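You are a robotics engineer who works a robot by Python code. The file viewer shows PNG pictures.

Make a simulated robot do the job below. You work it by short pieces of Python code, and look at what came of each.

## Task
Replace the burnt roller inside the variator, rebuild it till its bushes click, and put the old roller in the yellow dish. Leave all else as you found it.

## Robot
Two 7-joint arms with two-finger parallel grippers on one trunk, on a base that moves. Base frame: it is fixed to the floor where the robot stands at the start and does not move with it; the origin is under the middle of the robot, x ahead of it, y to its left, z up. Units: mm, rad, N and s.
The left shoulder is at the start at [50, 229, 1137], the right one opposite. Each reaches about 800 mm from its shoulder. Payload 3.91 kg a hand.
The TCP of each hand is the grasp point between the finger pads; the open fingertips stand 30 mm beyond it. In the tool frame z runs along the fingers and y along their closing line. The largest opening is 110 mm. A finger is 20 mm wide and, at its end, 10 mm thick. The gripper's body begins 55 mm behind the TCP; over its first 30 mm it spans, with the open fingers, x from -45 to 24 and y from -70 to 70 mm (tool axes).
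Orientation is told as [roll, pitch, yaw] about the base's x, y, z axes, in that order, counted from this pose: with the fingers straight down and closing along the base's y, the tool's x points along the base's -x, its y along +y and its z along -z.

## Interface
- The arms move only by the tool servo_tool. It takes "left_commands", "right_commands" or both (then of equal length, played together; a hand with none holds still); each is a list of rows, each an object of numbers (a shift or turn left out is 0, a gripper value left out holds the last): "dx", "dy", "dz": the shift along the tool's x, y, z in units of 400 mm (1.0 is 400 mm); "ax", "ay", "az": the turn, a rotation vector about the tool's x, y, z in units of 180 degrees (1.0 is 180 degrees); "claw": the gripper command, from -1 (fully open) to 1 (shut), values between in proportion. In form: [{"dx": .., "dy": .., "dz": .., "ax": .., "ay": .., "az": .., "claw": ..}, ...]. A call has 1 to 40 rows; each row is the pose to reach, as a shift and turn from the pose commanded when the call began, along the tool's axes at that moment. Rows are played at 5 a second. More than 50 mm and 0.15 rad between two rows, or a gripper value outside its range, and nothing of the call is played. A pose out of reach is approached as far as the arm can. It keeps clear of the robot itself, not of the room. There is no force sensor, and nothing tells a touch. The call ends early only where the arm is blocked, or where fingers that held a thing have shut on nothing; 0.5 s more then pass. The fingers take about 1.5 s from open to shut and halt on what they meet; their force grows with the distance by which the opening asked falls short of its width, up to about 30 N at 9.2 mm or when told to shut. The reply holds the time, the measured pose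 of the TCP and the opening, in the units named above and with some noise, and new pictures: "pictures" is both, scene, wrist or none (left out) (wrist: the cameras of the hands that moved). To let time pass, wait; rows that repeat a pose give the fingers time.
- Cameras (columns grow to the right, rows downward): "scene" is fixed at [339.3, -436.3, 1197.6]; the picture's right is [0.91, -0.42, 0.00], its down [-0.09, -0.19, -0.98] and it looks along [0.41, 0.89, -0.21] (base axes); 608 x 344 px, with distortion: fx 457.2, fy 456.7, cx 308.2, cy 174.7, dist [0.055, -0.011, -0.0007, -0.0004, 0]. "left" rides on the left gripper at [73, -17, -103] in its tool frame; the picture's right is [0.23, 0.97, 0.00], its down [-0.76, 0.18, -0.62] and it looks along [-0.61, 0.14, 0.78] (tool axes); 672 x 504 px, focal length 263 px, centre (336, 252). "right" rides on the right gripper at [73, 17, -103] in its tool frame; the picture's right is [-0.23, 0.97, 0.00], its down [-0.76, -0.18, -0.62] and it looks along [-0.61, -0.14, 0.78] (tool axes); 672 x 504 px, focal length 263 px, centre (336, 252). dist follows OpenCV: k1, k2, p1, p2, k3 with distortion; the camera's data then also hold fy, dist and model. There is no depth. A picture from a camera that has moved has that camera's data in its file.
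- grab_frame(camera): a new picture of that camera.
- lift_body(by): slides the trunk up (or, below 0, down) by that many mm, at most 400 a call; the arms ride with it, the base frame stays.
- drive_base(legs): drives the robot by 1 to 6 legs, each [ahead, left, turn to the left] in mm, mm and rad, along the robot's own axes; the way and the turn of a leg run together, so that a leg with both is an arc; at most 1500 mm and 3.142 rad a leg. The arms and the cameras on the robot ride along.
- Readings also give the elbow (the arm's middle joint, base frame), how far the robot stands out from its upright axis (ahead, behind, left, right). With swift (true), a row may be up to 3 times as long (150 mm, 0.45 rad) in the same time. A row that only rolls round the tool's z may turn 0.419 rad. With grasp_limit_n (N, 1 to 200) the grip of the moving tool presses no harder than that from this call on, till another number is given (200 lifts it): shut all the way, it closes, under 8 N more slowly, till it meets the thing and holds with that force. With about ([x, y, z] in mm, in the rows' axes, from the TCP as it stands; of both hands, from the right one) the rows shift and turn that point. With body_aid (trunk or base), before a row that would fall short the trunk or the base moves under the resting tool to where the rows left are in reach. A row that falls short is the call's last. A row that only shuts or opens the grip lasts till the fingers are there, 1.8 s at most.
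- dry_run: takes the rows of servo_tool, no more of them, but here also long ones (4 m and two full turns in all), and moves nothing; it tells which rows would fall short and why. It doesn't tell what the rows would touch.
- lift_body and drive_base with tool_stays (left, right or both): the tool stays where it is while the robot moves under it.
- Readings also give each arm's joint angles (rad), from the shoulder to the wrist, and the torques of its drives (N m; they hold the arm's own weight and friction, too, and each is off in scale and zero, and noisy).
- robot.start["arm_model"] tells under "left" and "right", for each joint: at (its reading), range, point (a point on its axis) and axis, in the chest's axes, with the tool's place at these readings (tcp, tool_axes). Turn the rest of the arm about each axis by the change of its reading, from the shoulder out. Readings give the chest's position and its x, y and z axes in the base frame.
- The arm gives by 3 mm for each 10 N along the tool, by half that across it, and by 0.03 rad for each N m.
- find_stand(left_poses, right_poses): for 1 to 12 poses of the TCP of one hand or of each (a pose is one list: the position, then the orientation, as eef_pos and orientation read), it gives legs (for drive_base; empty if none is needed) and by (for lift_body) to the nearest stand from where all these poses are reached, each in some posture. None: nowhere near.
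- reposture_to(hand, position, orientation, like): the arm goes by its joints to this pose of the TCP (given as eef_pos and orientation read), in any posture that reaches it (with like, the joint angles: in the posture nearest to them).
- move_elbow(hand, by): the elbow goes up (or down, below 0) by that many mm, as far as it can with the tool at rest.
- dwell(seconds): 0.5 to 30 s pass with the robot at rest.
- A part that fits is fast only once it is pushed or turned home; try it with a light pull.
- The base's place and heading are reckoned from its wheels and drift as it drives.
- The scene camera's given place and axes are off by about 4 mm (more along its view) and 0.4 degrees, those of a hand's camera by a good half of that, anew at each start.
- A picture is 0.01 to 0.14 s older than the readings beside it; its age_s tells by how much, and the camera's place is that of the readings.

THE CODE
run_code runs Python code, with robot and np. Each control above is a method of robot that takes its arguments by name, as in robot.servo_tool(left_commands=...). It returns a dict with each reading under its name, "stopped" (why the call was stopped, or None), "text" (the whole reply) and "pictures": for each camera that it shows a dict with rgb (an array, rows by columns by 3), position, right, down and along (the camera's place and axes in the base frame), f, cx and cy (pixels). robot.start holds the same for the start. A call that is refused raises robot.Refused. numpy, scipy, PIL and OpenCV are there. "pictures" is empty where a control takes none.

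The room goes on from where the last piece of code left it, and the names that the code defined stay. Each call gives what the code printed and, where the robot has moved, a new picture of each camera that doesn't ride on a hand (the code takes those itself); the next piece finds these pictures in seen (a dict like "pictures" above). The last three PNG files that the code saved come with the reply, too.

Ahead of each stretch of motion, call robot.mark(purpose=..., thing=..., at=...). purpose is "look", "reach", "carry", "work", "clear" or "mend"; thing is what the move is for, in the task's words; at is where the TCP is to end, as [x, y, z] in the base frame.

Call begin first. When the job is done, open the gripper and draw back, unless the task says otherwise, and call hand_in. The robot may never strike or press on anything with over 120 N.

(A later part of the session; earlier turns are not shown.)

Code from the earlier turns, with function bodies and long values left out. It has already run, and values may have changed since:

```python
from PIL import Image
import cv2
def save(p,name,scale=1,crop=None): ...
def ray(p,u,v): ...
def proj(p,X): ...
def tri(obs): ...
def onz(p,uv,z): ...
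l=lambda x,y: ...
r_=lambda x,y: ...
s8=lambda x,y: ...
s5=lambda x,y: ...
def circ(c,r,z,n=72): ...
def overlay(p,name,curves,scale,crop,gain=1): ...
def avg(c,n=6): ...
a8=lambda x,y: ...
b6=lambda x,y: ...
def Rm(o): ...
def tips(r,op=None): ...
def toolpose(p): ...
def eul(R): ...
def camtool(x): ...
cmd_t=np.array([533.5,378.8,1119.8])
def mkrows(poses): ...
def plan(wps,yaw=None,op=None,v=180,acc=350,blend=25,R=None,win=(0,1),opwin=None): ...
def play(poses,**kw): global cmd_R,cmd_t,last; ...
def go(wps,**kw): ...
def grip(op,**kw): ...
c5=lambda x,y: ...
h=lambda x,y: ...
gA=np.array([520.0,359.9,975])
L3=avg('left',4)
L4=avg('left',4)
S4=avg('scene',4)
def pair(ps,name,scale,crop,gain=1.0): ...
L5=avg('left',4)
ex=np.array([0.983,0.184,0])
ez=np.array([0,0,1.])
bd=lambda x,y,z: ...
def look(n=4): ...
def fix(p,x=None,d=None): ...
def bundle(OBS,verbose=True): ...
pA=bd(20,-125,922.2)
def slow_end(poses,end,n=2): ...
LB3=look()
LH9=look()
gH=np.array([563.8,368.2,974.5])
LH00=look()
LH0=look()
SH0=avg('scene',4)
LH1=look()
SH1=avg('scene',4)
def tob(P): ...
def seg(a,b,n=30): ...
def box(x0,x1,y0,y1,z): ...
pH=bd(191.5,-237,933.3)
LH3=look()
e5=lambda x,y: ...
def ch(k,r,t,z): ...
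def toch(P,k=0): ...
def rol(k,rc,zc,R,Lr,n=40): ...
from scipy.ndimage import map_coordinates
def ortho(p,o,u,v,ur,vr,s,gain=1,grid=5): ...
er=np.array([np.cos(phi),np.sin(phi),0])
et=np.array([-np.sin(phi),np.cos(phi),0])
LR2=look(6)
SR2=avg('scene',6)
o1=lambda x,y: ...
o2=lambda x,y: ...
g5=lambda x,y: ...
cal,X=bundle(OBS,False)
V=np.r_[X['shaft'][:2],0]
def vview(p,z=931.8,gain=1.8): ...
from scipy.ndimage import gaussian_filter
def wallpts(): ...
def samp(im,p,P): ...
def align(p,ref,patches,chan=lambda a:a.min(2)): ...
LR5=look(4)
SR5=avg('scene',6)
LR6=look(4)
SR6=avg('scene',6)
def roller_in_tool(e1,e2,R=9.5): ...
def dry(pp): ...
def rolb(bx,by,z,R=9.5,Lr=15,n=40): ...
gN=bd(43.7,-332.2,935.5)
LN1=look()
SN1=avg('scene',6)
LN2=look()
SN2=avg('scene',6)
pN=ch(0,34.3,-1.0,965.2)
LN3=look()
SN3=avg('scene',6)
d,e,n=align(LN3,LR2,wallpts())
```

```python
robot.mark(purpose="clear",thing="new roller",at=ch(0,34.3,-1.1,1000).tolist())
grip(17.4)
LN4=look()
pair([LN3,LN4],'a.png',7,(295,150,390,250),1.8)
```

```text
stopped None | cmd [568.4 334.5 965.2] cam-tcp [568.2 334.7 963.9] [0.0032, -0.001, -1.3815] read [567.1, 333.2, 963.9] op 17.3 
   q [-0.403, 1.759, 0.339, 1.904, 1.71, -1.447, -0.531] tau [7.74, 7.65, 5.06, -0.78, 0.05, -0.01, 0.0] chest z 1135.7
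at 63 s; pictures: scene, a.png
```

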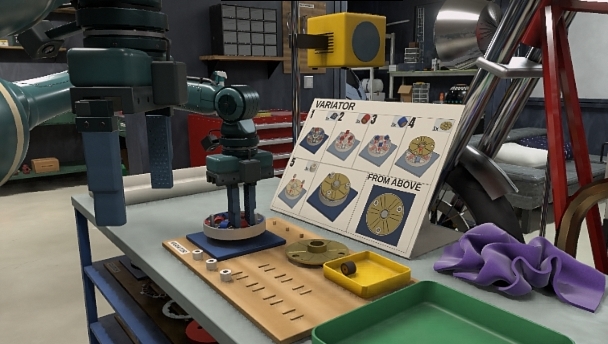

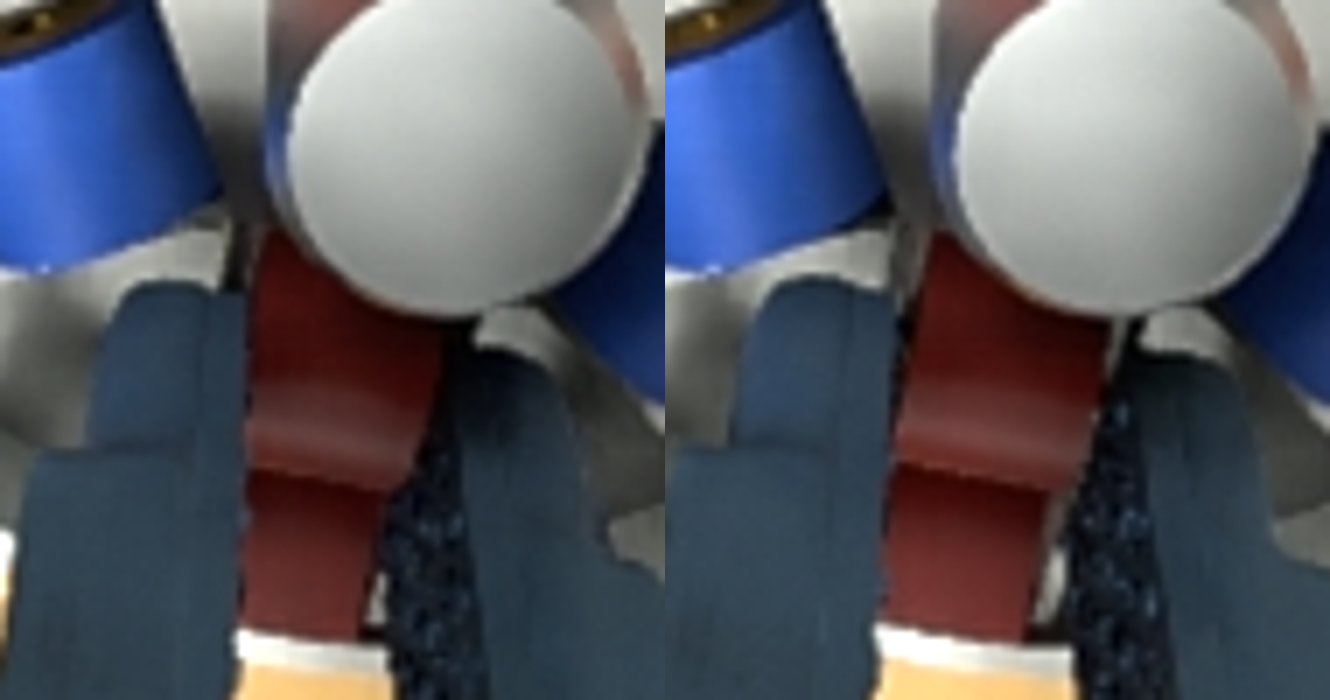

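```python
go([ch(0,34.3,-1.5,993)],v=35,acc=60)
LN5=look();SN5=avg('scene',8)
d,e,n=align(LN5,LR2,wallpts());LN5['d']=np.r_[d,0,0,0]
vv=lambda p:ortho(fix(p),V+931.8*ez,et,er,(-60,60),(-60,60),6,1.4)
Image.fromarray(np.hstack([vv(LR2),vv(LN5)])).save('a.png')
pair([SR2,SN5],'b.png',9,(195,175,275,245),1.5)
```

```text
stopped None | cmd [567.9 334.4 993. ] cam-tcp [568.7 334.6 993.3] [0.0034, -0.0013, -1.3831] read [567.6, 333.2, 993.2] op 17.3 
   q [-0.344, 1.768, 0.36, 1.897, 1.749, -1.517, -0.534] tau [7.51, 8.42, 4.92, -0.34, 0.12, -0.08, 0.03] chest z 1135.7
at 65 s; pictures: scene, a.png, b.png
```

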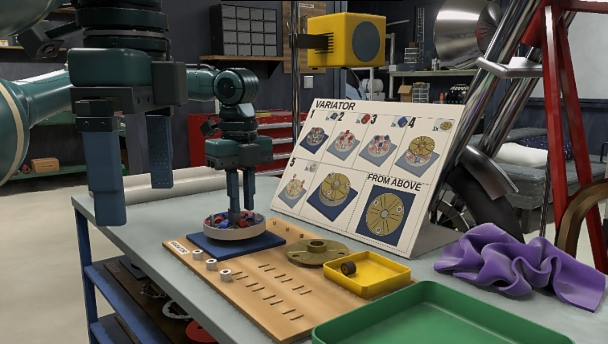

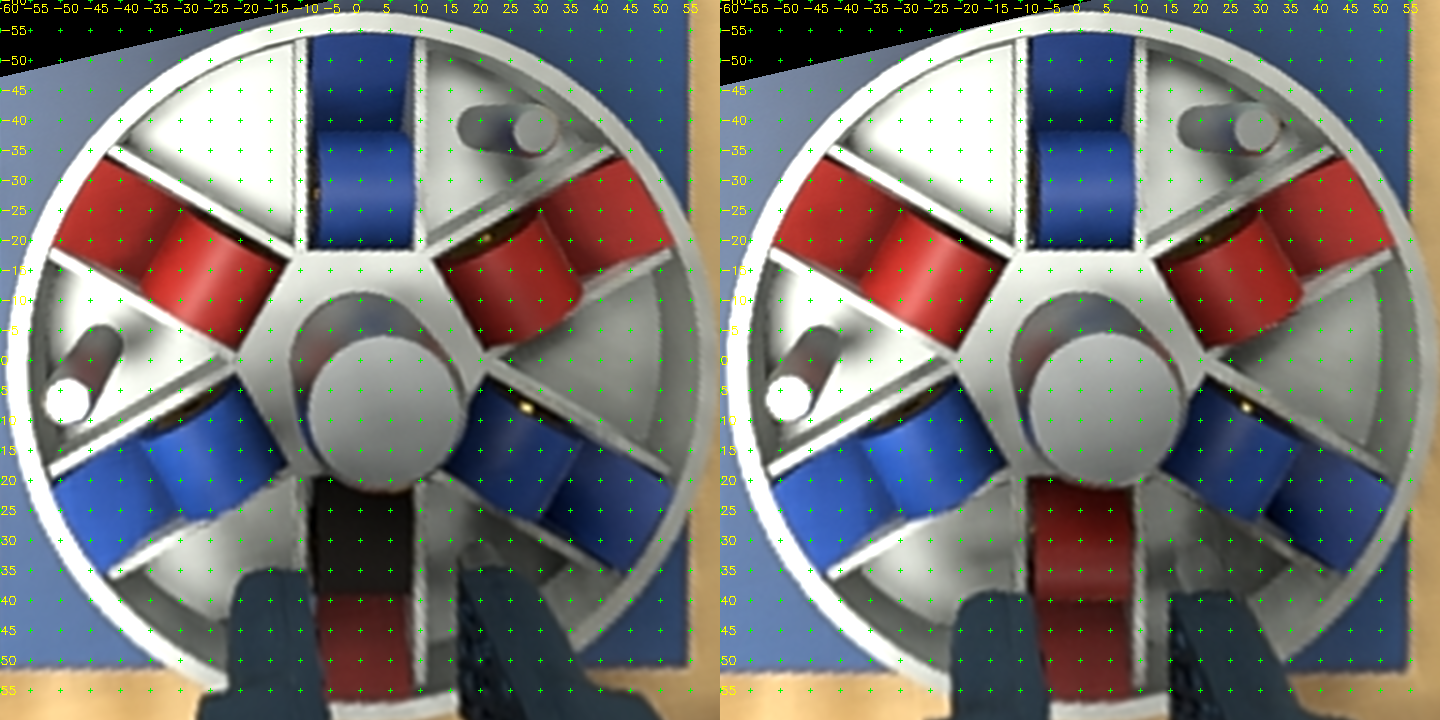

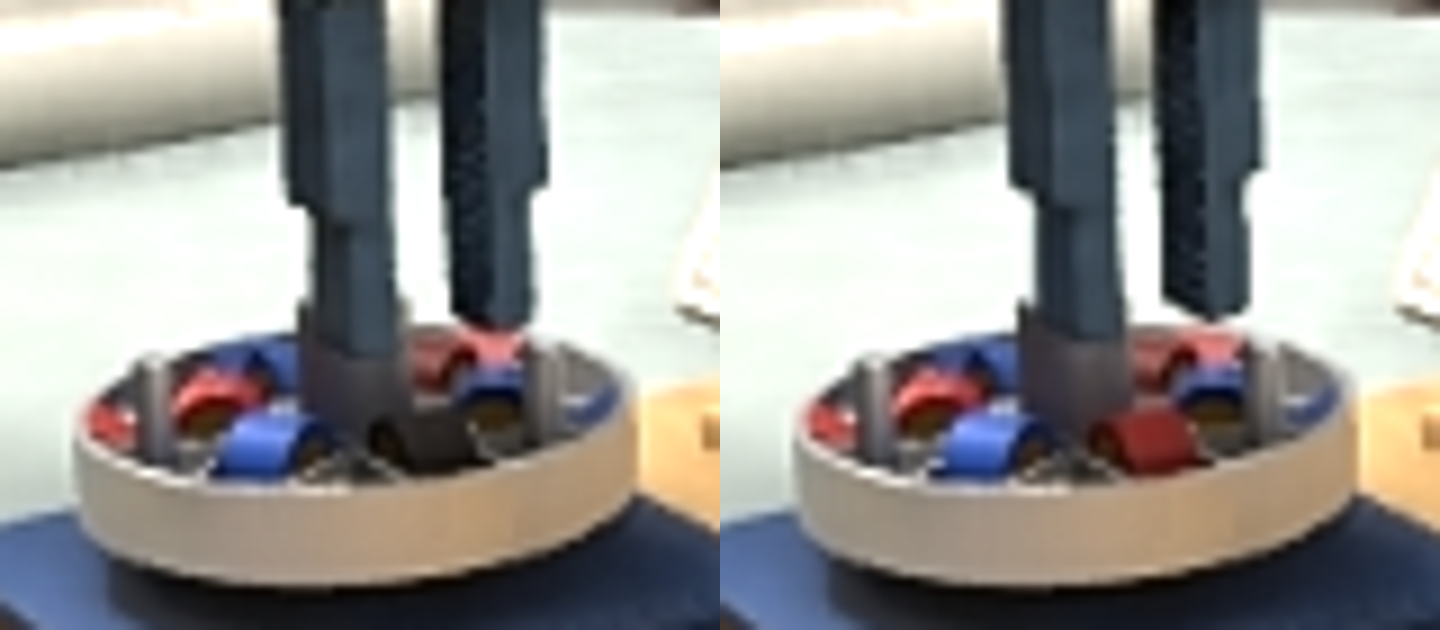

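```python
robot.mark(purpose="reach",thing="variator ramp plate",at=pH.tolist())
pp=slow_end(plan([pH+[0,0,65],pH+[0,0,6]],yaw=0.19,op=46,win=(0,0.8),blend=30),pH)
t=dry(pp);print(t,len(pp))
if 'every row' in t:
    play(pp,grasp_limit_n=200)
    LH4=look()
    pair([LH3,LH4],'a.png',3,(220,80,460,300),1.3)
```

```text
every row is in reach 23
stopped None | cmd [671.6 237.8 933.3] cam-tcp [672.3 238.3 932.5] [0.0012, 0.0035, 0.1902] read [671.4, 237.1, 933.1] op 46.2 
   q [-0.958, 2.354, 0.482, 1.405, 2.157, -1.093, 0.881] tau [13.76, 2.73, 3.75, -2.71, 0.03, 0.08, 0.07] chest z 1136.2
at 70 s; pictures: scene, a.png
```

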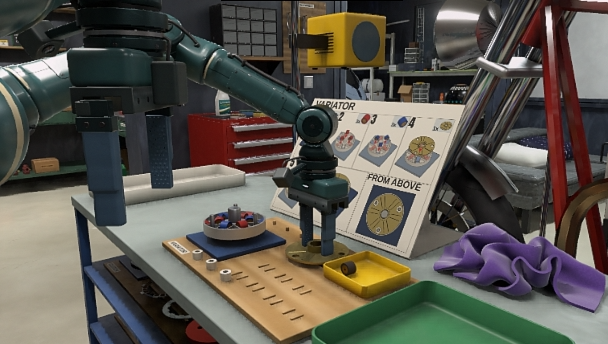

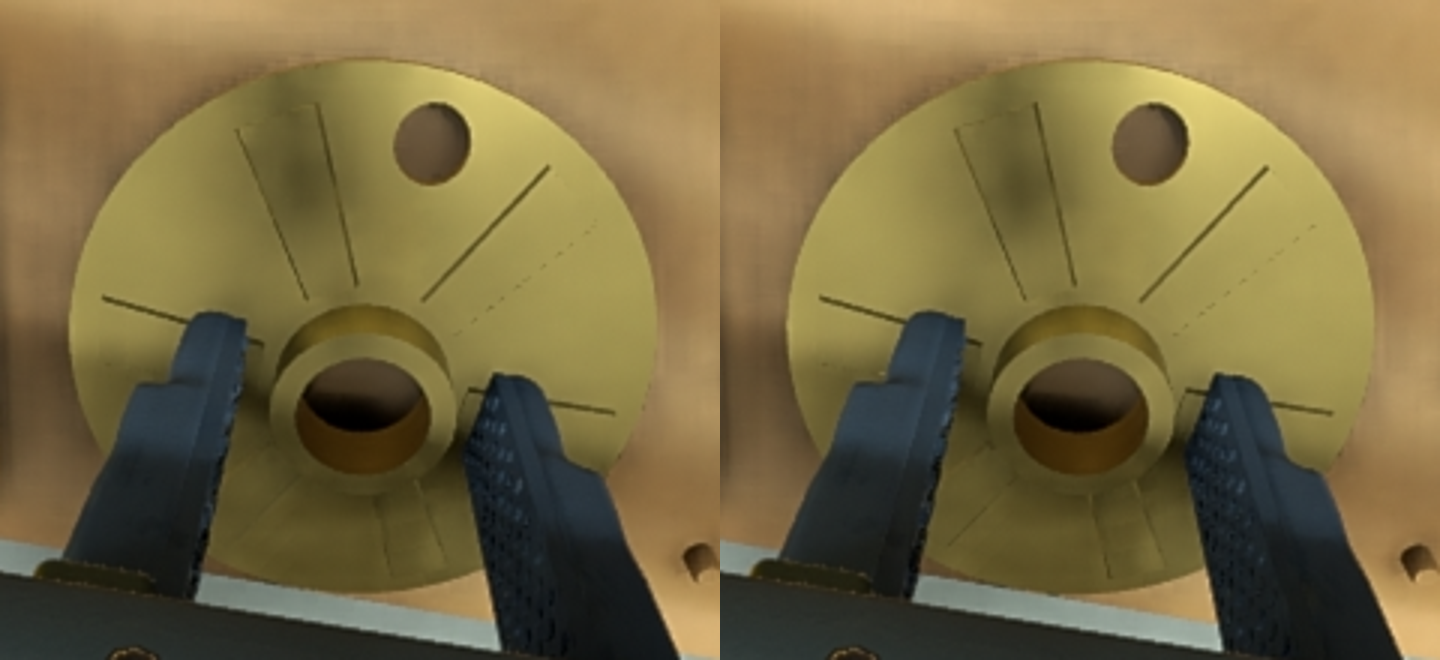

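```python
grip(0)
robot.mark(purpose="carry",thing="variator ramp plate",at=gH.tolist())
go([pH+[0,0,86],gH+[0,0,46],gH+[0,0,24]],v=150,acc=250,blend=30)
LH5=look();SH5=avg('scene',6)
pair([LH1,LH5],'a.png',3,(220,80,460,300),1.3);pair([SH1,SH5],'b.png',9,(195,170,275,250),1.3)
def edgepatch(a,b,f0,f1,w=2.5):
    a,b=np.array(a),np.array(b);u=(b-a)/np.linalg.norm(b-a);n_=np.cross(ez,u)
    return np.array([a+(b-a)*f+n_*s for f in np.linspace(f0,f1,25) for s in np.linspace(-w,w,13)])
def basepts():
    P=[]
    P+=[edgepatch(X['blueNR'],X['blueNL'],*f) for f in ((0.02,0.2),(0.8,0.98))]
    P+=[edgepatch(X['blueNR'],X['blueFR'],*f) for f in ((0.02,0.18),(0.18,0.33))]
    P+=[edgepatch(X['blueNL'],X['blueFL'],*f) for f in ((0.02,0.18),(0.18,0.33))]
    P+=[edgepatch(X['lab2'],X['lab4'],0.02,0.4),edgepatch(X['lab2'],X['lab1'],0.1,0.9)]
    P+=[edgepatch(bd(169,-283,896),bd(169,-195,896),*f,4) for f in ((0,0.45),(0.55,1.05))]
    return P
lum=lambda a:a[...,0]
for nm,p in dict(LH0=LH0,LH1=LH1,LH5=LH5).items():
    d,e,n=align(p,LH9,basepts(),lum);print(nm,np.round(p['cmd']+d,2).tolist(),e,n,eul(toolpose(p)[1]))
def shift(a,b,crop,mode=cv2.MOTION_TRANSLATION):
    g=lambda p:np.float32(p['rgb'].mean(2)[crop[1]:crop[3],crop[0]:crop[2]])
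    cc,W=cv2.findTransformECC(g(a),g(b),np.eye(2,3,dtype=np.float32),mode,(3,100,1e-5),None,3)
    return round(cc,3),np.round(W[:,2].astype(float),2).tolist()
print(shift(LH1,LH5,(295,112,345,182)),shift(LH1,LH5,(250,170,290,190)),shift(LH1,LH5,(400,205,430,225)))
```

```text
stopped None | cmd [671.6 237.8 933.3] cam-tcp [672.4 238.1 932.5] [0.0008, 0.0031, 0.1901] read [671.3, 237.0, 933.2] op 33.4 
   q [-0.958, 2.354, 0.482, 1.407, 2.157, -1.093, 0.881] tau [13.04, 2.88, 3.99, -2.99, 0.08, 0.01, 0.05] chest z 1136.2
stopped None | cmd [563.8 368.2 998.5] cam-tcp [564.4 367.3 997. ] [0.0009, 0.0034, 0.1897] read [563.3, 366.3, 997.2] op 33.4 
   q [0.059, 1.819, -0.082, 1.887, 1.803, -1.48, 0.935] tau [7.62, 10.27, 6.13, -1.43, 0.18, -0.01, 0.04] chest z 1135.7
LH0 [563.14, 367.76, 975.39] 0.0966580337060378 10 [0.0006, -0.0024, 0.1884]
LH1 [563.78, 368.56, 1014.82] 0.166800323256032 10 [0.0004, -0.0025, 0.1878]
LH5 [563.5, 367.63, 997.85] 0.0886189069538429 10 [0.0009, 0.0034, 0.1897]
(0.94, [0.43, 0.64]) (0.848, [0.84, 0.08]) (0.861, [-0.89, -0.08])
at 73 s; pictures: scene, a.png, b.png
```

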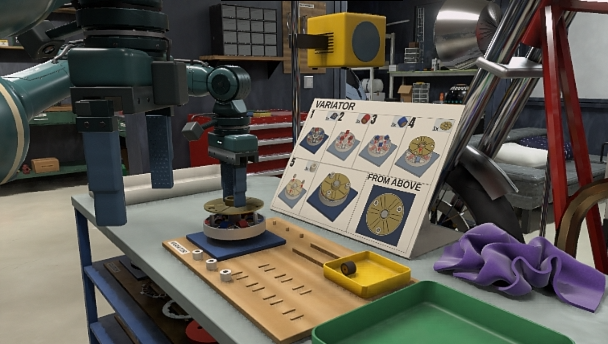

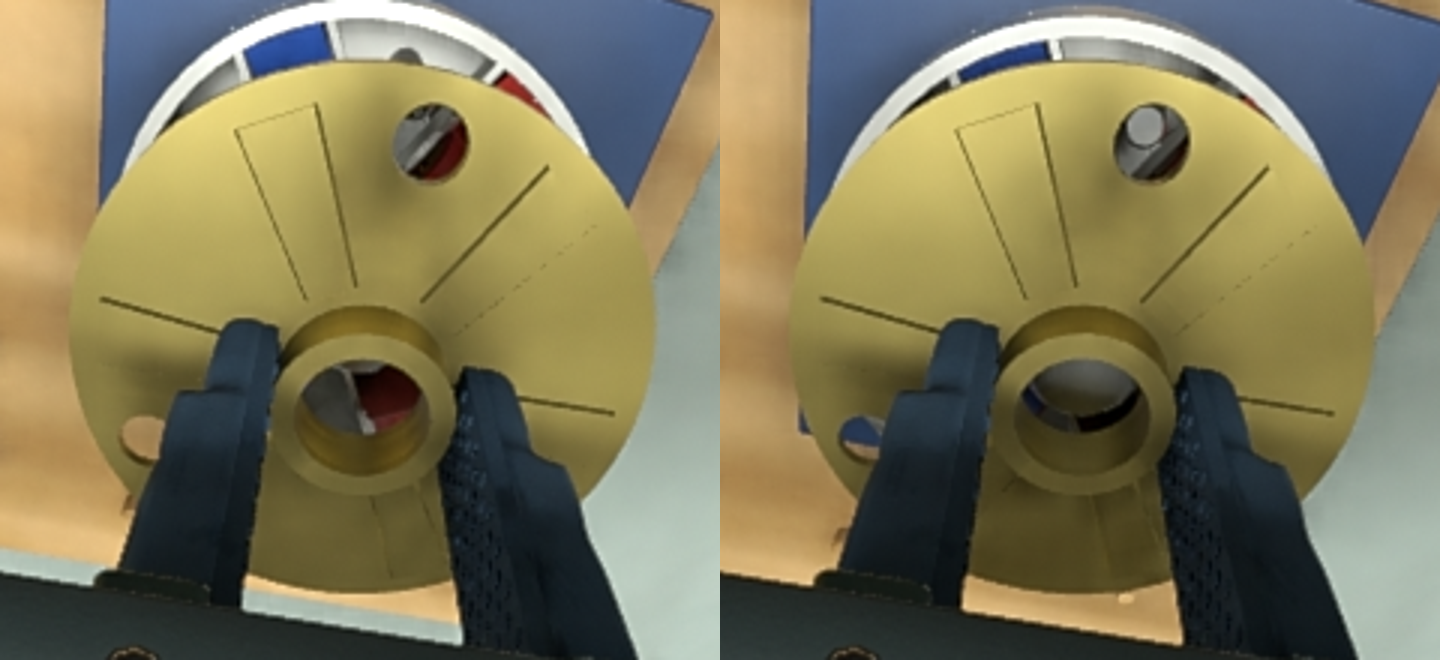

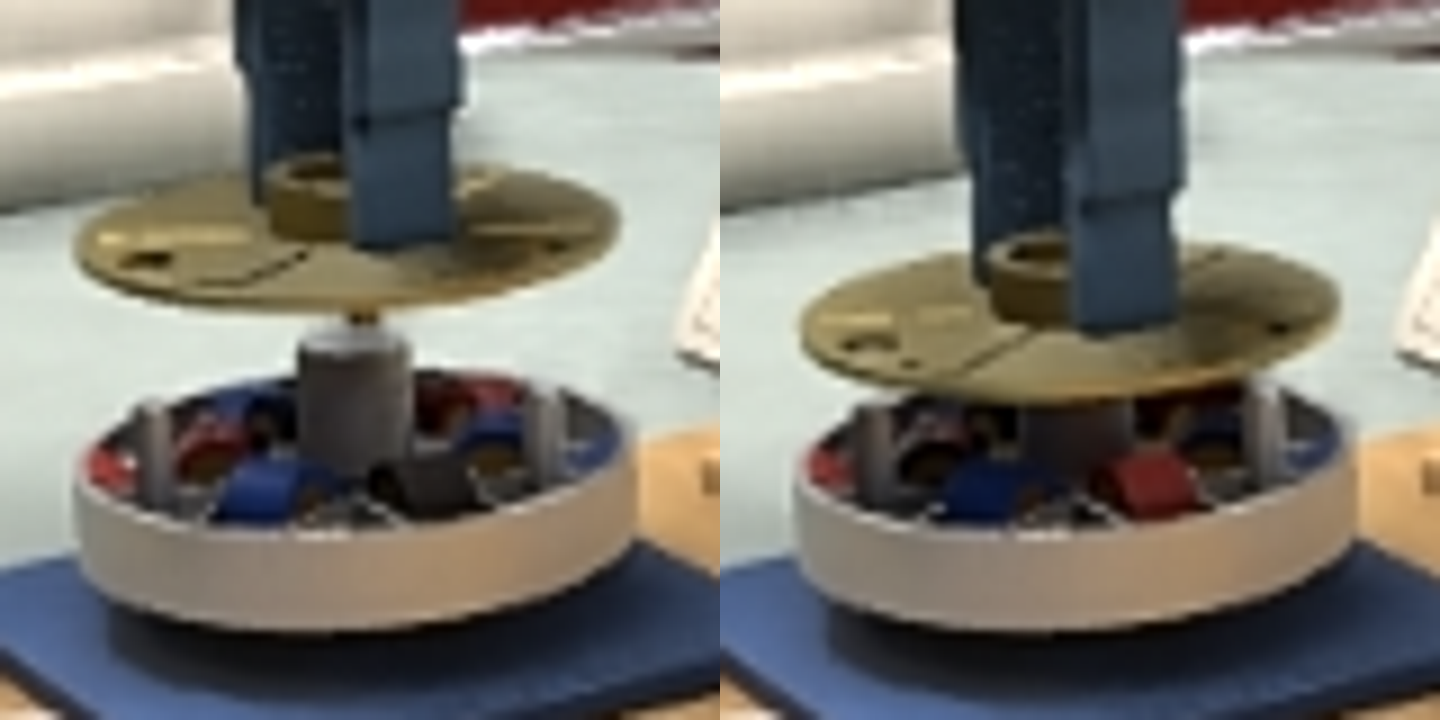

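```python
print(V)
gH2=gH+[-0.35,0.3,0]
go([gH2+[0,0,15]],v=15,acc=40)
p=look();d,e,n=align(p,LH9,basepts(),lum);print(np.round(p['cmd']+d,2).tolist(),e,n)
if abs(d[2])<1.3:
    go([gH2],v=15,acc=40)
    p=look();d,e,n=align(p,LH9,basepts(),lum);print(np.round(p['cmd']+d,2).tolist(),e,n)
LH6=p;SH6=avg('scene',6)
pair([LH0,LH6],'a.png',3,(220,80,460,300),1.3);pair([SH0,SH6],'b.png',9,(195,170,275,250),1.3)
```

```text
[563.  368.4   0. ]
stopped None | cmd [563.4 368.5 989.5] cam-tcp [564.1 367.9 989.4] [0.0002, 0.0046, 0.191] read [564.5, 367.4, 989.5] op 33.4 
   q [0.058, 1.806, -0.098, 1.89, 1.787, -1.464, 0.937] tau [6.69, 9.69, 5.95, -1.5, 0.01, 0.0, 0.01] chest z 1135.7
[563.81, 368.02, 989.38] 0.08046245478114457 10
stopped None | cmd [563.4 368.5 974.5] cam-tcp [563.5 368.9 975.1] [-0.0005, 0.0017, 0.1922] read [564.0, 367.6, 974.8] op 33.4 
   q [0.044, 1.787, -0.115, 1.895, 1.758, -1.438, 0.942] tau [5.57, 8.97, 5.25, -1.23, -0.08, 0.06, 0.03] chest z 1135.8
[563.63, 368.33, 975.32] 0.11123687684210581 10
at 76 s; pictures: scene, a.png, b.png
```

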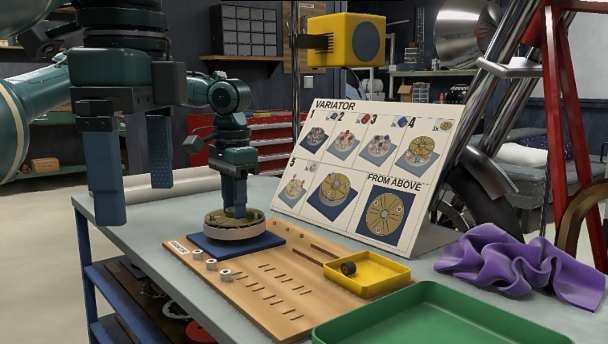

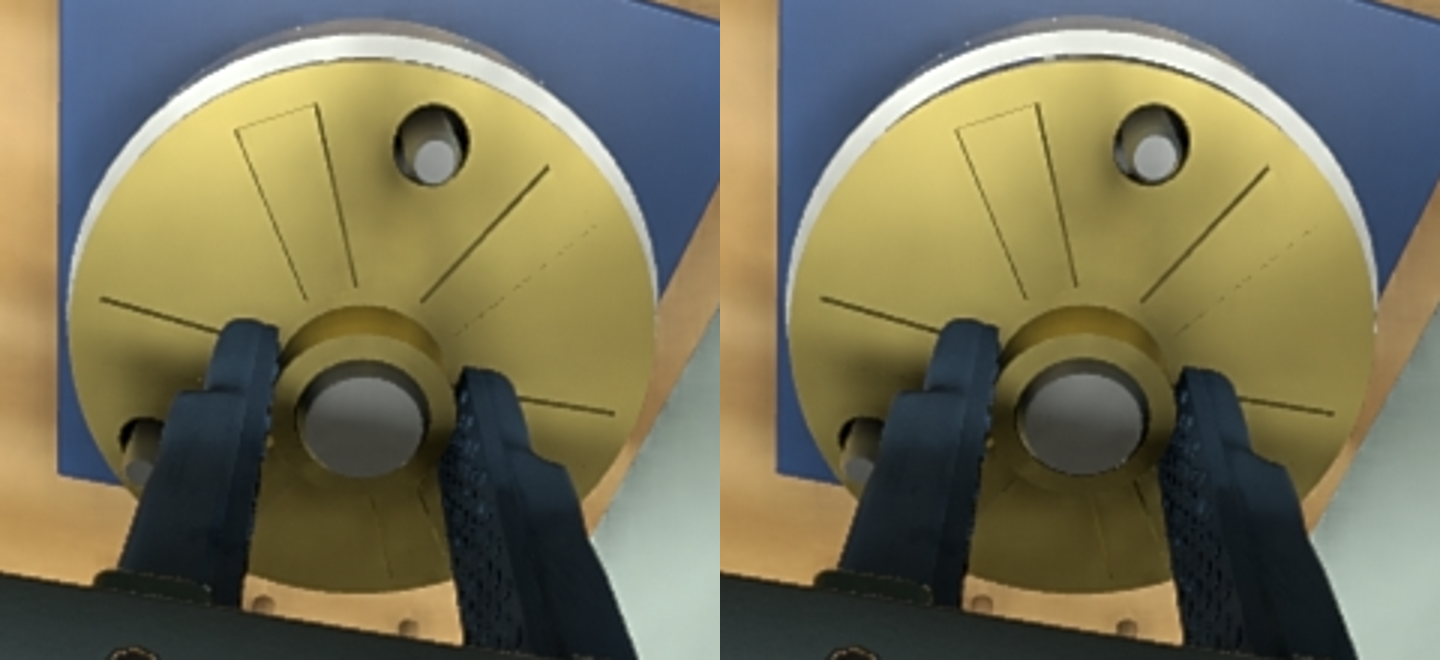

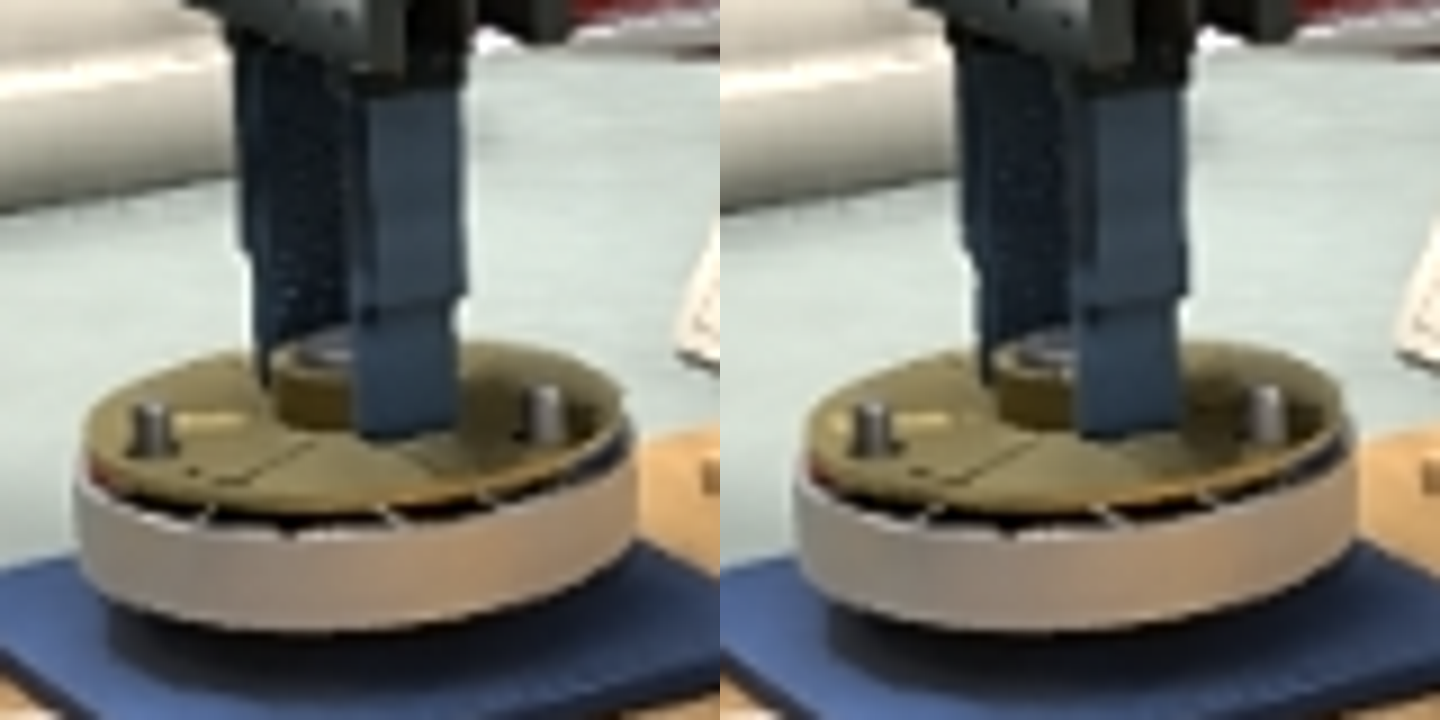

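```python
robot.mark(purpose="clear",thing="variator ramp plate",at=gH2.tolist())
grip(44)
LH7=look()
qA=pA.copy();qA[2]=925.0;qA-=0.8*ex
robot.mark(purpose="reach",thing="near bush",at=qA.tolist())
play(slow_end(plan([gH2+[0,0,36],qA+[0,0,82],qA+[0,0,5]],op=30,opwin=0.22,blend=22),qA))
LA4=look()
pair([LH00,LH7],'a.png',3,(220,80,460,300),1.3);pair([LB3,LA4],'b.png',7,(300,170,390,260),1.6)
```

```text
stopped None | cmd [563.4 368.5 974.5] cam-tcp [563.6 368.5 975. ] [-0.001, 0.0004, 0.1921] read [564.2, 367.3, 974.7] op 43.5 
   q [0.044, 1.787, -0.115, 1.895, 1.758, -1.438, 0.942] tau [5.9, 9.45, 3.9, -0.96, 0.02, -0.14, 0.06] chest z 1135.8
stopped None | cmd [481.6 316.2 925. ] cam-tcp [481.3 316.9 924.6] [0.0008, 0.0047, 0.192] read [479.6, 315.5, 924.3] op 30.6 
   q [0.148, 1.777, -0.342, 2.248, 1.618, -1.299, 1.269] tau [5.89, 8.1, 4.42, -0.35, 0.21, 0.07, -0.01] chest z 1135.7
at 79 s; pictures: scene, a.png, b.png
```

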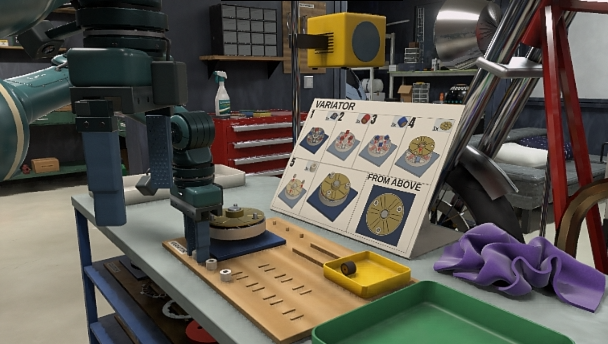

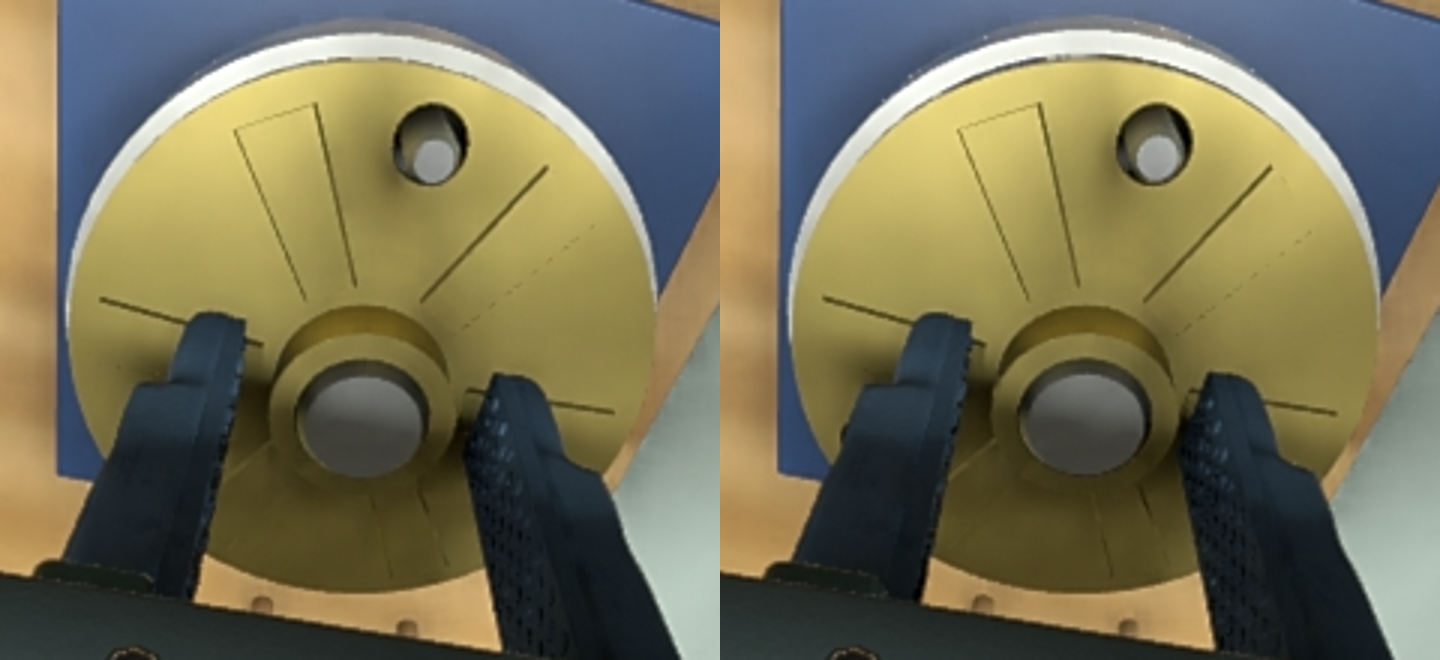

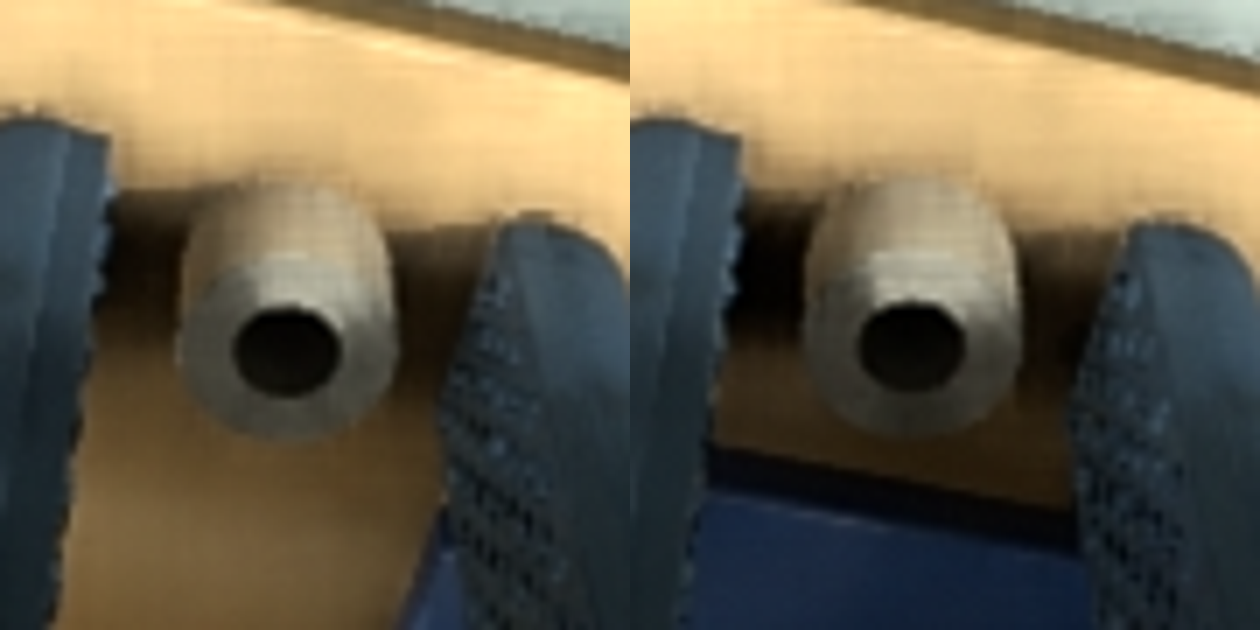

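```python
def holeuv(p,c0=(341,219.5)):
    g=p['rgb'].mean(2);c=np.array(c0,float)
    for it in range(3):
        E=[]
        for a in np.linspace(0,2*np.pi,48,endpoint=False):
            rs=np.arange(4,10.5,0.1);v=map_coordinates(gaussian_filter(g,0.5),[c[1]-0.5+rs*np.sin(a),c[0]-0.5+rs*np.cos(a)],order=3)
            i=np.argmax(np.gradient(v));E.append(c+rs[i]*np.array([np.cos(a),np.sin(a)]))
        el=cv2.fitEllipse(np.float32(E));c=np.array(el[0])
    return c,el[1]
def bush_tool(p,z=20.3):
    c,ax=holeuv(p);return onz(camtool(cal),c,z)
def bush_world(p,ref,patches,z=20.3):
    d,e,n=align(p,ref,patches,lum);b=bush_tool(p,z);R=toolpose(p)[1]
    W=p['cmd']+d+R@(b+[0,0,12])
    print('  hand',np.round(p['cmd']+d,2).tolist(),'fit %.2f %d'%(e,n),'in tool',np.round(b,2).tolist(),'bush bottom',np.round(W,2).tolist())
    return W
PA=basepts()[:2]+basepts()[2:4]+basepts()[4:5]+basepts()[6:]
grip(0)
robot.mark(purpose="carry",thing="near bush",at=gA.tolist())
hA=gA-0.7*ex
go([qA+[0,0,80],hA+[0,0,30],hA+[0,0,16]],v=130,acc=250,blend=18)
LA5=look()
for p in (L3,L4,L5,LA5): W=bush_world(p,L5,PA)
print(X['A'],X['sA'])
pair([L5,LA5],'a.png',7,(300,165,390,255),1.4)
```

```text
stopped None | cmd [481.6 316.2 925. ] cam-tcp [481.3 316.9 924.7] [0.0006, 0.0048, 0.192] read [479.6, 315.5, 924.4] op 16.0 
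   q [0.148, 1.777, -0.342, 2.248, 1.618, -1.299, 1.269] tau [5.15, 7.84, 4.42, -0.21, 0.01, 0.01, 0.04] chest z 1135.7
stopped None | cmd [519.3 359.8 991. ] cam-tcp [520.5 359.4 991.3] [-0.0011, 0.0018, 0.1896] read [518.4, 358.2, 991.2] op 16.0 
   q [0.333, 1.892, -0.382, 2.073, 1.824, -1.4, 1.016] tau [4.78, 7.54, 4.83, -1.12, -0.01, -0.09, 0.09] chest z 1135.7
  hand [520.26, 360.27, 974.83] fit 0.12 9 in tool [0.97, 0.11, 20.3] bush bottom [519.24, 360.37, 942.53]
  hand [520.19, 359.98, 974.95] fit 0.12 9 in tool [0.9, 0.34, 20.3] bush bottom [519.22, 360.29, 942.65]
  hand [519.74, 359.61, 1000.77] fit 0.05 9 in tool [0.86, 0.35, 20.3] bush bottom [518.82, 359.97, 968.47]
  hand [519.44, 359.75, 991.0] fit 0.13 9 in tool [0.13, 0.32, 20.3] bush bottom [519.2, 359.99, 958.7]
[518.9 359.9 955.2] [518.9 359.8 953.3]
at 82 s; pictures: scene, a.png
```

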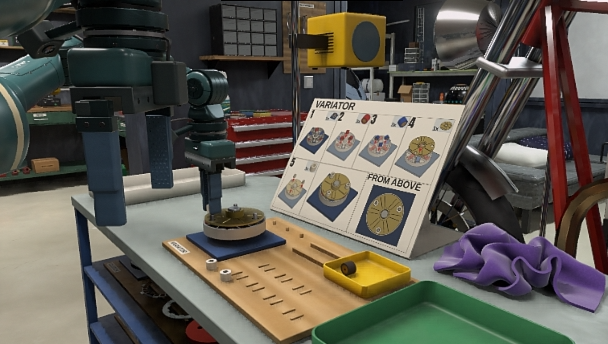

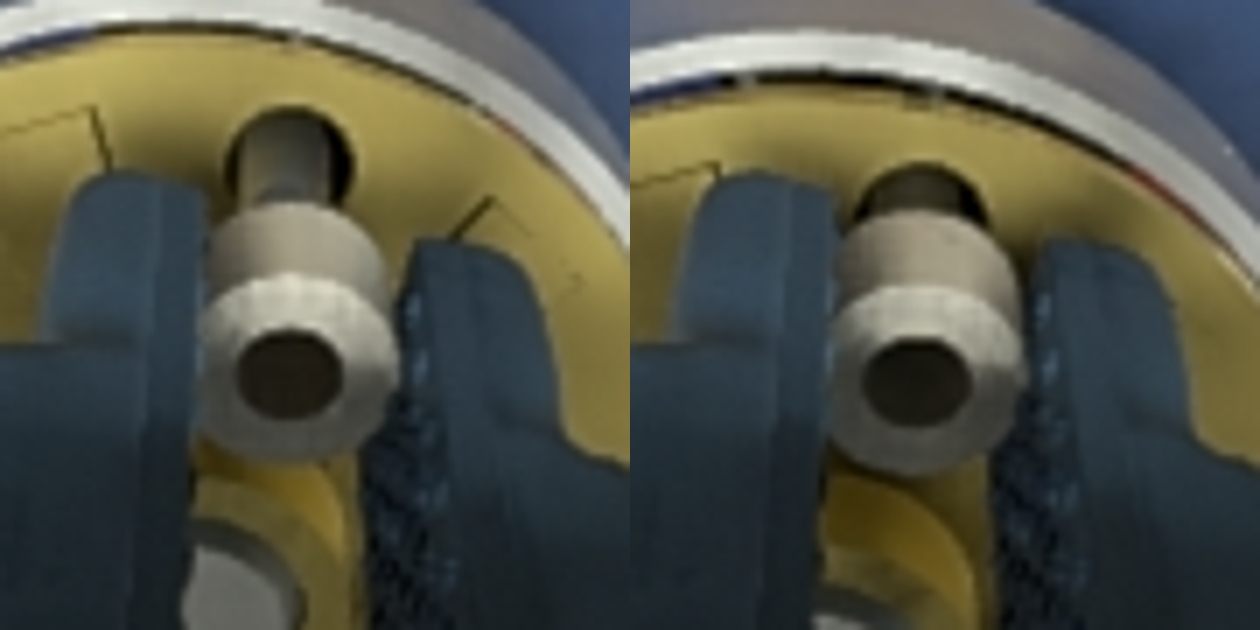

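```python
hA=hA+[-0.2,0.1,0]
go([hA+[0,0,4]],v=12,acc=40)
LA6=look();W=bush_world(LA6,L5,PA)
if W[2]<948:
    robot.mark(purpose="work",thing="near bush",at=hA.tolist())
    go([hA+[0,0,-5]],v=10,acc=40)
    LA7=look();W=bush_world(LA7,L5,PA)
    pair([L4,LA6,LA7],'a.png',5,(300,165,390,255),1.4)
```

```text
stopped None | cmd [519.1 359.9 979. ] cam-tcp [519.9 360.9 979.1] [-0.0003, 0.0016, 0.1899] read [519.3, 358.7, 978.2] op 16.0 
   q [0.325, 1.88, -0.408, 2.079, 1.798, -1.37, 1.021] tau [4.53, 7.77, 4.87, -1.48, -0.03, -0.03, 0.09] chest z 1135.7
  hand [519.67, 359.97, 978.65] fit 0.13 9 in tool [0.12, 0.31, 20.3] bush bottom [519.45, 360.23, 946.35]
stopped None | cmd [519.1 359.9 970. ] cam-tcp [520.4 360.6 975.6] [0.0008, -0.0021, 0.1898] read [519.4, 358.7, 975.2] op 16.0 
   q [0.319, 1.876, -0.417, 2.079, 1.789, -1.361, 1.023] tau [1.64, 5.31, 1.1, -0.19, -0.12, 0.52, 0.07] chest z 1135.9
  hand [519.37, 359.93, 975.05] fit 0.15 9 in tool [0.17, 0.28, 20.3] bush bottom [519.21, 360.21, 942.75]
at 85 s; pictures: scene, a.png
```

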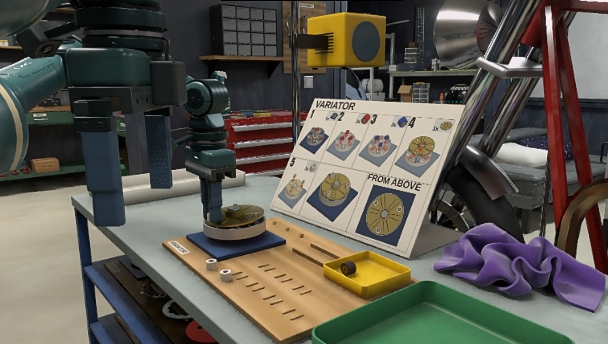

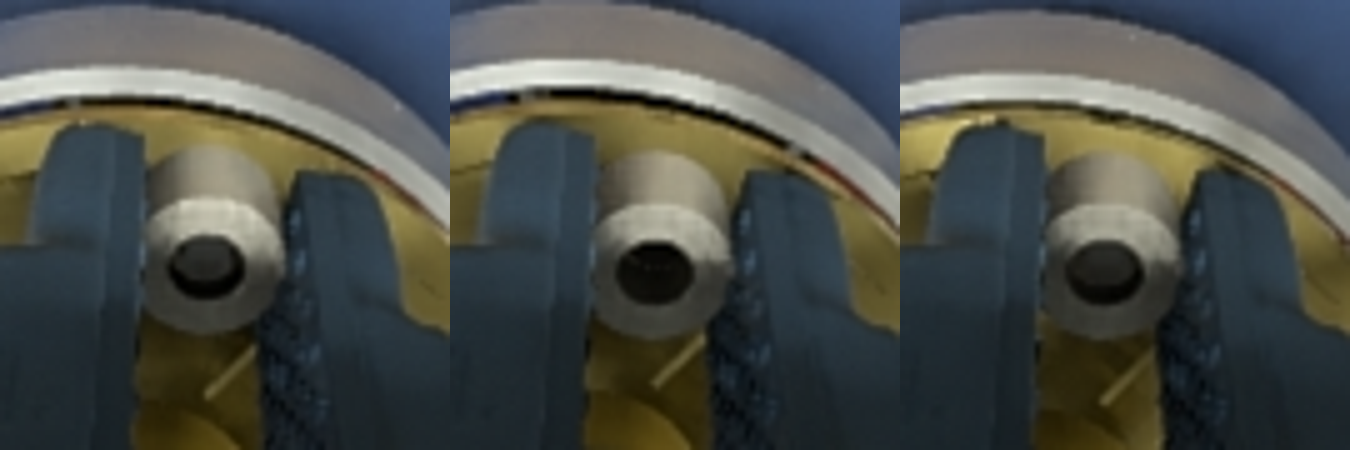

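```python
SA7=avg('scene',6)
go([hA+[0,0,2.0]],v=10,acc=40)
LA8=look();W=bush_world(LA8,L5,PA);SA8=avg('scene',6)
pair([L4,LA7,LA8],'a.png',4,(280,165,400,290),1.4)
pair([S4,SA7,SA8],'b.png',7,(198,190,270,245),1.3)
```

```text
stopped None | cmd [519.1 359.9 977. ] cam-tcp [520.3 360.2 976.9] [-0.0006, 0.0009, 0.1907] read [519.5, 357.7, 976.6] op 16.0 
   q [0.323, 1.878, -0.414, 2.079, 1.794, -1.367, 1.021] tau [4.82, 8.25, 4.96, -1.26, 0.17, -0.13, 0.0] chest z 1136.0
  hand [519.53, 360.03, 976.87] fit 0.13 9 in tool [0.13, 0.29, 20.3] bush bottom [519.32, 360.27, 944.57]
at 86 s; pictures: scene, a.png, b.png
```

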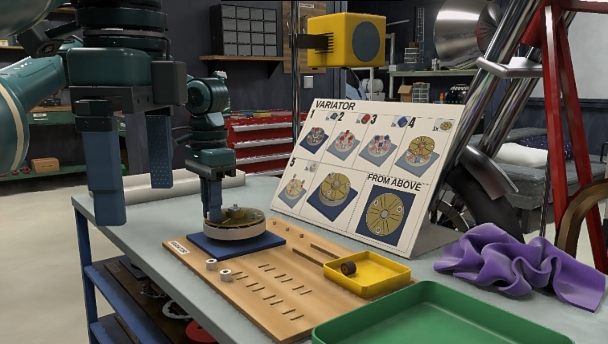

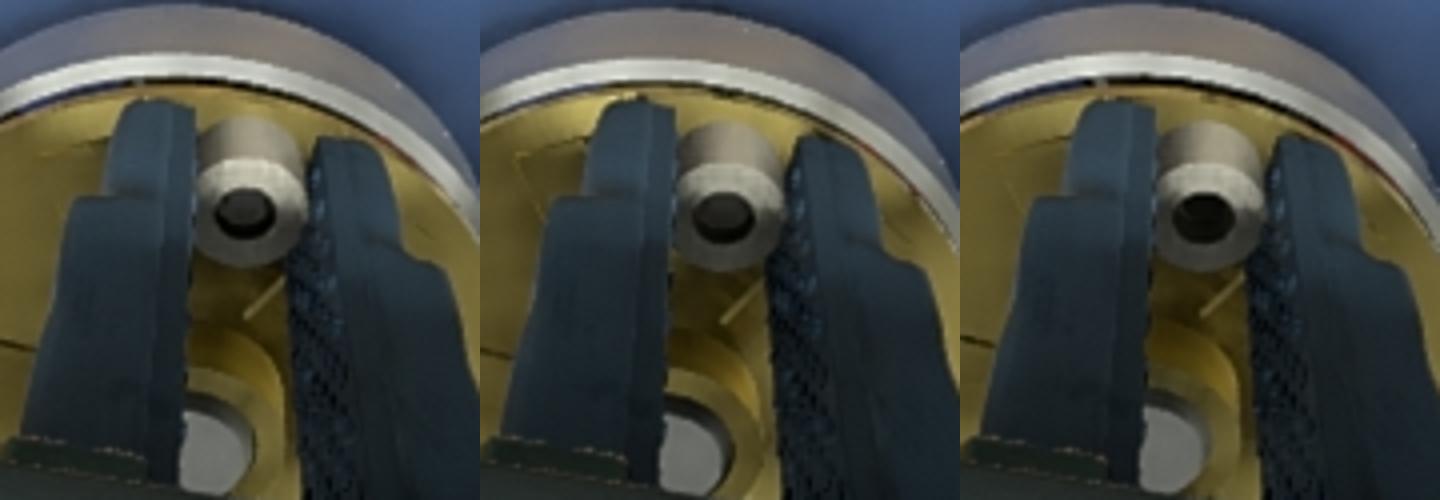

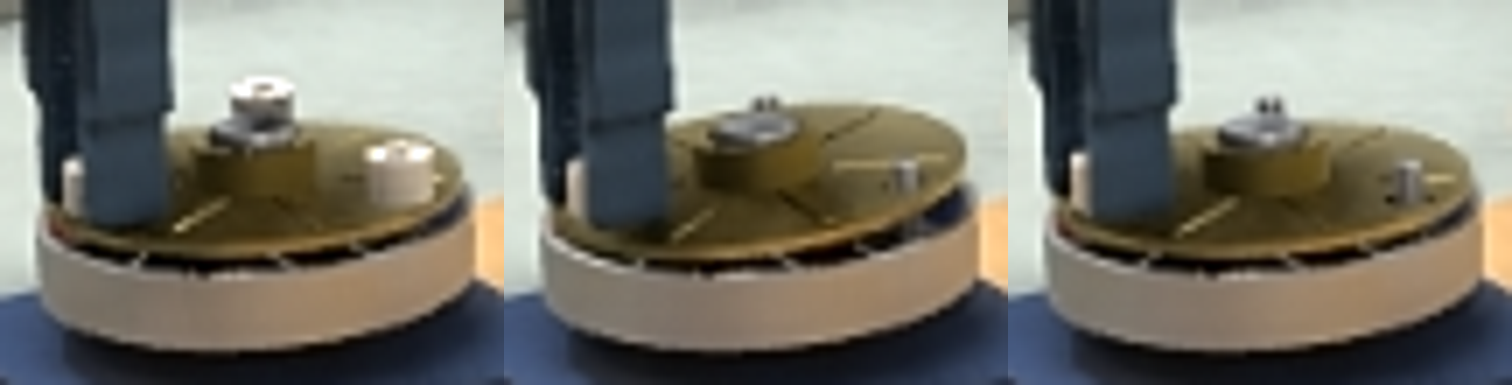

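```python
def tilt(S_,ref=None):
    ref=SA8 if ref is None else ref
    f=lambda p:(p['rgb'][200:216,246:258,2]).mean(1)
    g=lambda v:((v-v[-3:].mean())/(v[:2].mean()-v[-3:].mean())).clip(0,1).sum()
    return round((g(f(ref))-g(f(S_)))*1.95,2)
robot.mark(purpose="work",thing="near bush",at=hA.tolist())
go([hA+[0,0,15]],v=25,acc=60)
p=look();bush_world(p,L5,PA)
ST=[]
for z in (973.5,971.5,969,966.5):
    go([np.r_[hA[:2],z]],v=15,acc=40)
    p=look();W=bush_world(p,L5,PA);s_=avg('scene',4);print('  far edge up',tilt(s_));ST.append((p,s_))
    if W[2]>945: break
pair([a for a,b in ST],'a.png',3,(280,165,400,290),1.4)
pair([b for a,b in ST],'b.png',5,(198,190,270,245),1.3)
```

```text
stopped None | cmd [519.1 359.9 990. ] cam-tcp [518.5 360.6 990. ] [0.0012, 0.0003, 0.1895] read [519.5, 357.9, 989.1] op 16.0 
   q [0.337, 1.892, -0.393, 2.075, 1.82, -1.395, 1.016] tau [5.28, 8.44, 4.98, -1.42, 0.13, -0.1, -0.01] chest z 1136.0
  hand [518.82, 359.95, 989.2] fit 0.13 9 in tool [0.12, 0.33, 20.3] bush bottom [518.62, 360.29, 956.9]
stopped None | cmd [519.1 359.9 973.5] cam-tcp [519.4 360.  975.2] [0.0011, -0.0001, 0.189] read [518.1, 358.6, 975.7] op 16.0 
   q [0.323, 1.874, -0.417, 2.079, 1.789, -1.365, 1.023] tau [3.8, 6.92, 3.73, -1.04, 0.11, 0.2, 0.03] chest z 1136.0
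  hand [519.44, 359.93, 975.11] fit 0.14 9 in tool [0.17, 0.27, 20.3] bush bottom [519.22, 360.2, 942.81]
  far edge up 5.94
stopped None | cmd [519.1 359.9 971.5] cam-tcp [519.5 360.  975.2] [0.0012, -0.0014, 0.1892] read [518.1, 358.6, 975.7] op 16.0 
   q [0.323, 1.874, -0.417, 2.079, 1.787, -1.363, 1.023] tau [1.98, 5.66, 2.27, -0.36, -0.07, 0.39, 0.14] chest z 1136.1
  hand [519.39, 359.91, 975.08] fit 0.14 9 in tool [0.19, 0.28, 20.3] bush bottom [519.19, 360.2, 942.78]
  far edge up 5.98
stopped None | cmd [519.1 359.9 969. ] cam-tcp [520.5 359.9 976.1] [0.0014, -0.0017, 0.1892] read [518.0, 358.6, 975.7] op 16.0 
   q [0.321, 1.873, -0.417, 2.079, 1.785, -1.363, 1.023] tau [1.35, 5.15, 1.42, -0.42, 0.11, 0.37, 0.0] chest z 1135.2
  hand [519.44, 359.9, 975.13] fit 0.15 9 in tool [0.19, 0.28, 20.3] bush bottom [519.25, 360.2, 942.83]
  far edge up 5.92
stopped None | cmd [519.1 359.9 966.5] cam-tcp [520.4 359.8 976.1] [0.0016, -0.0031, 0.1892] read [518.0, 358.6, 975.6] op 16.0 
   q [0.321, 1.873, -0.419, 2.079, 1.784, -1.363, 1.023] tau [-0.2, 3.53, -0.27, -0.03, -0.08, 0.71, 0.09] chest z 1135.2
  hand [516.07, 359.15, 975.84] fit 0.52 9 in tool [0.18, 0.29, 20.3] bush bottom [515.92, 359.47, 943.54]
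  far edge up 5.82
at 91 s; pictures: scene, a.png, b.png
```

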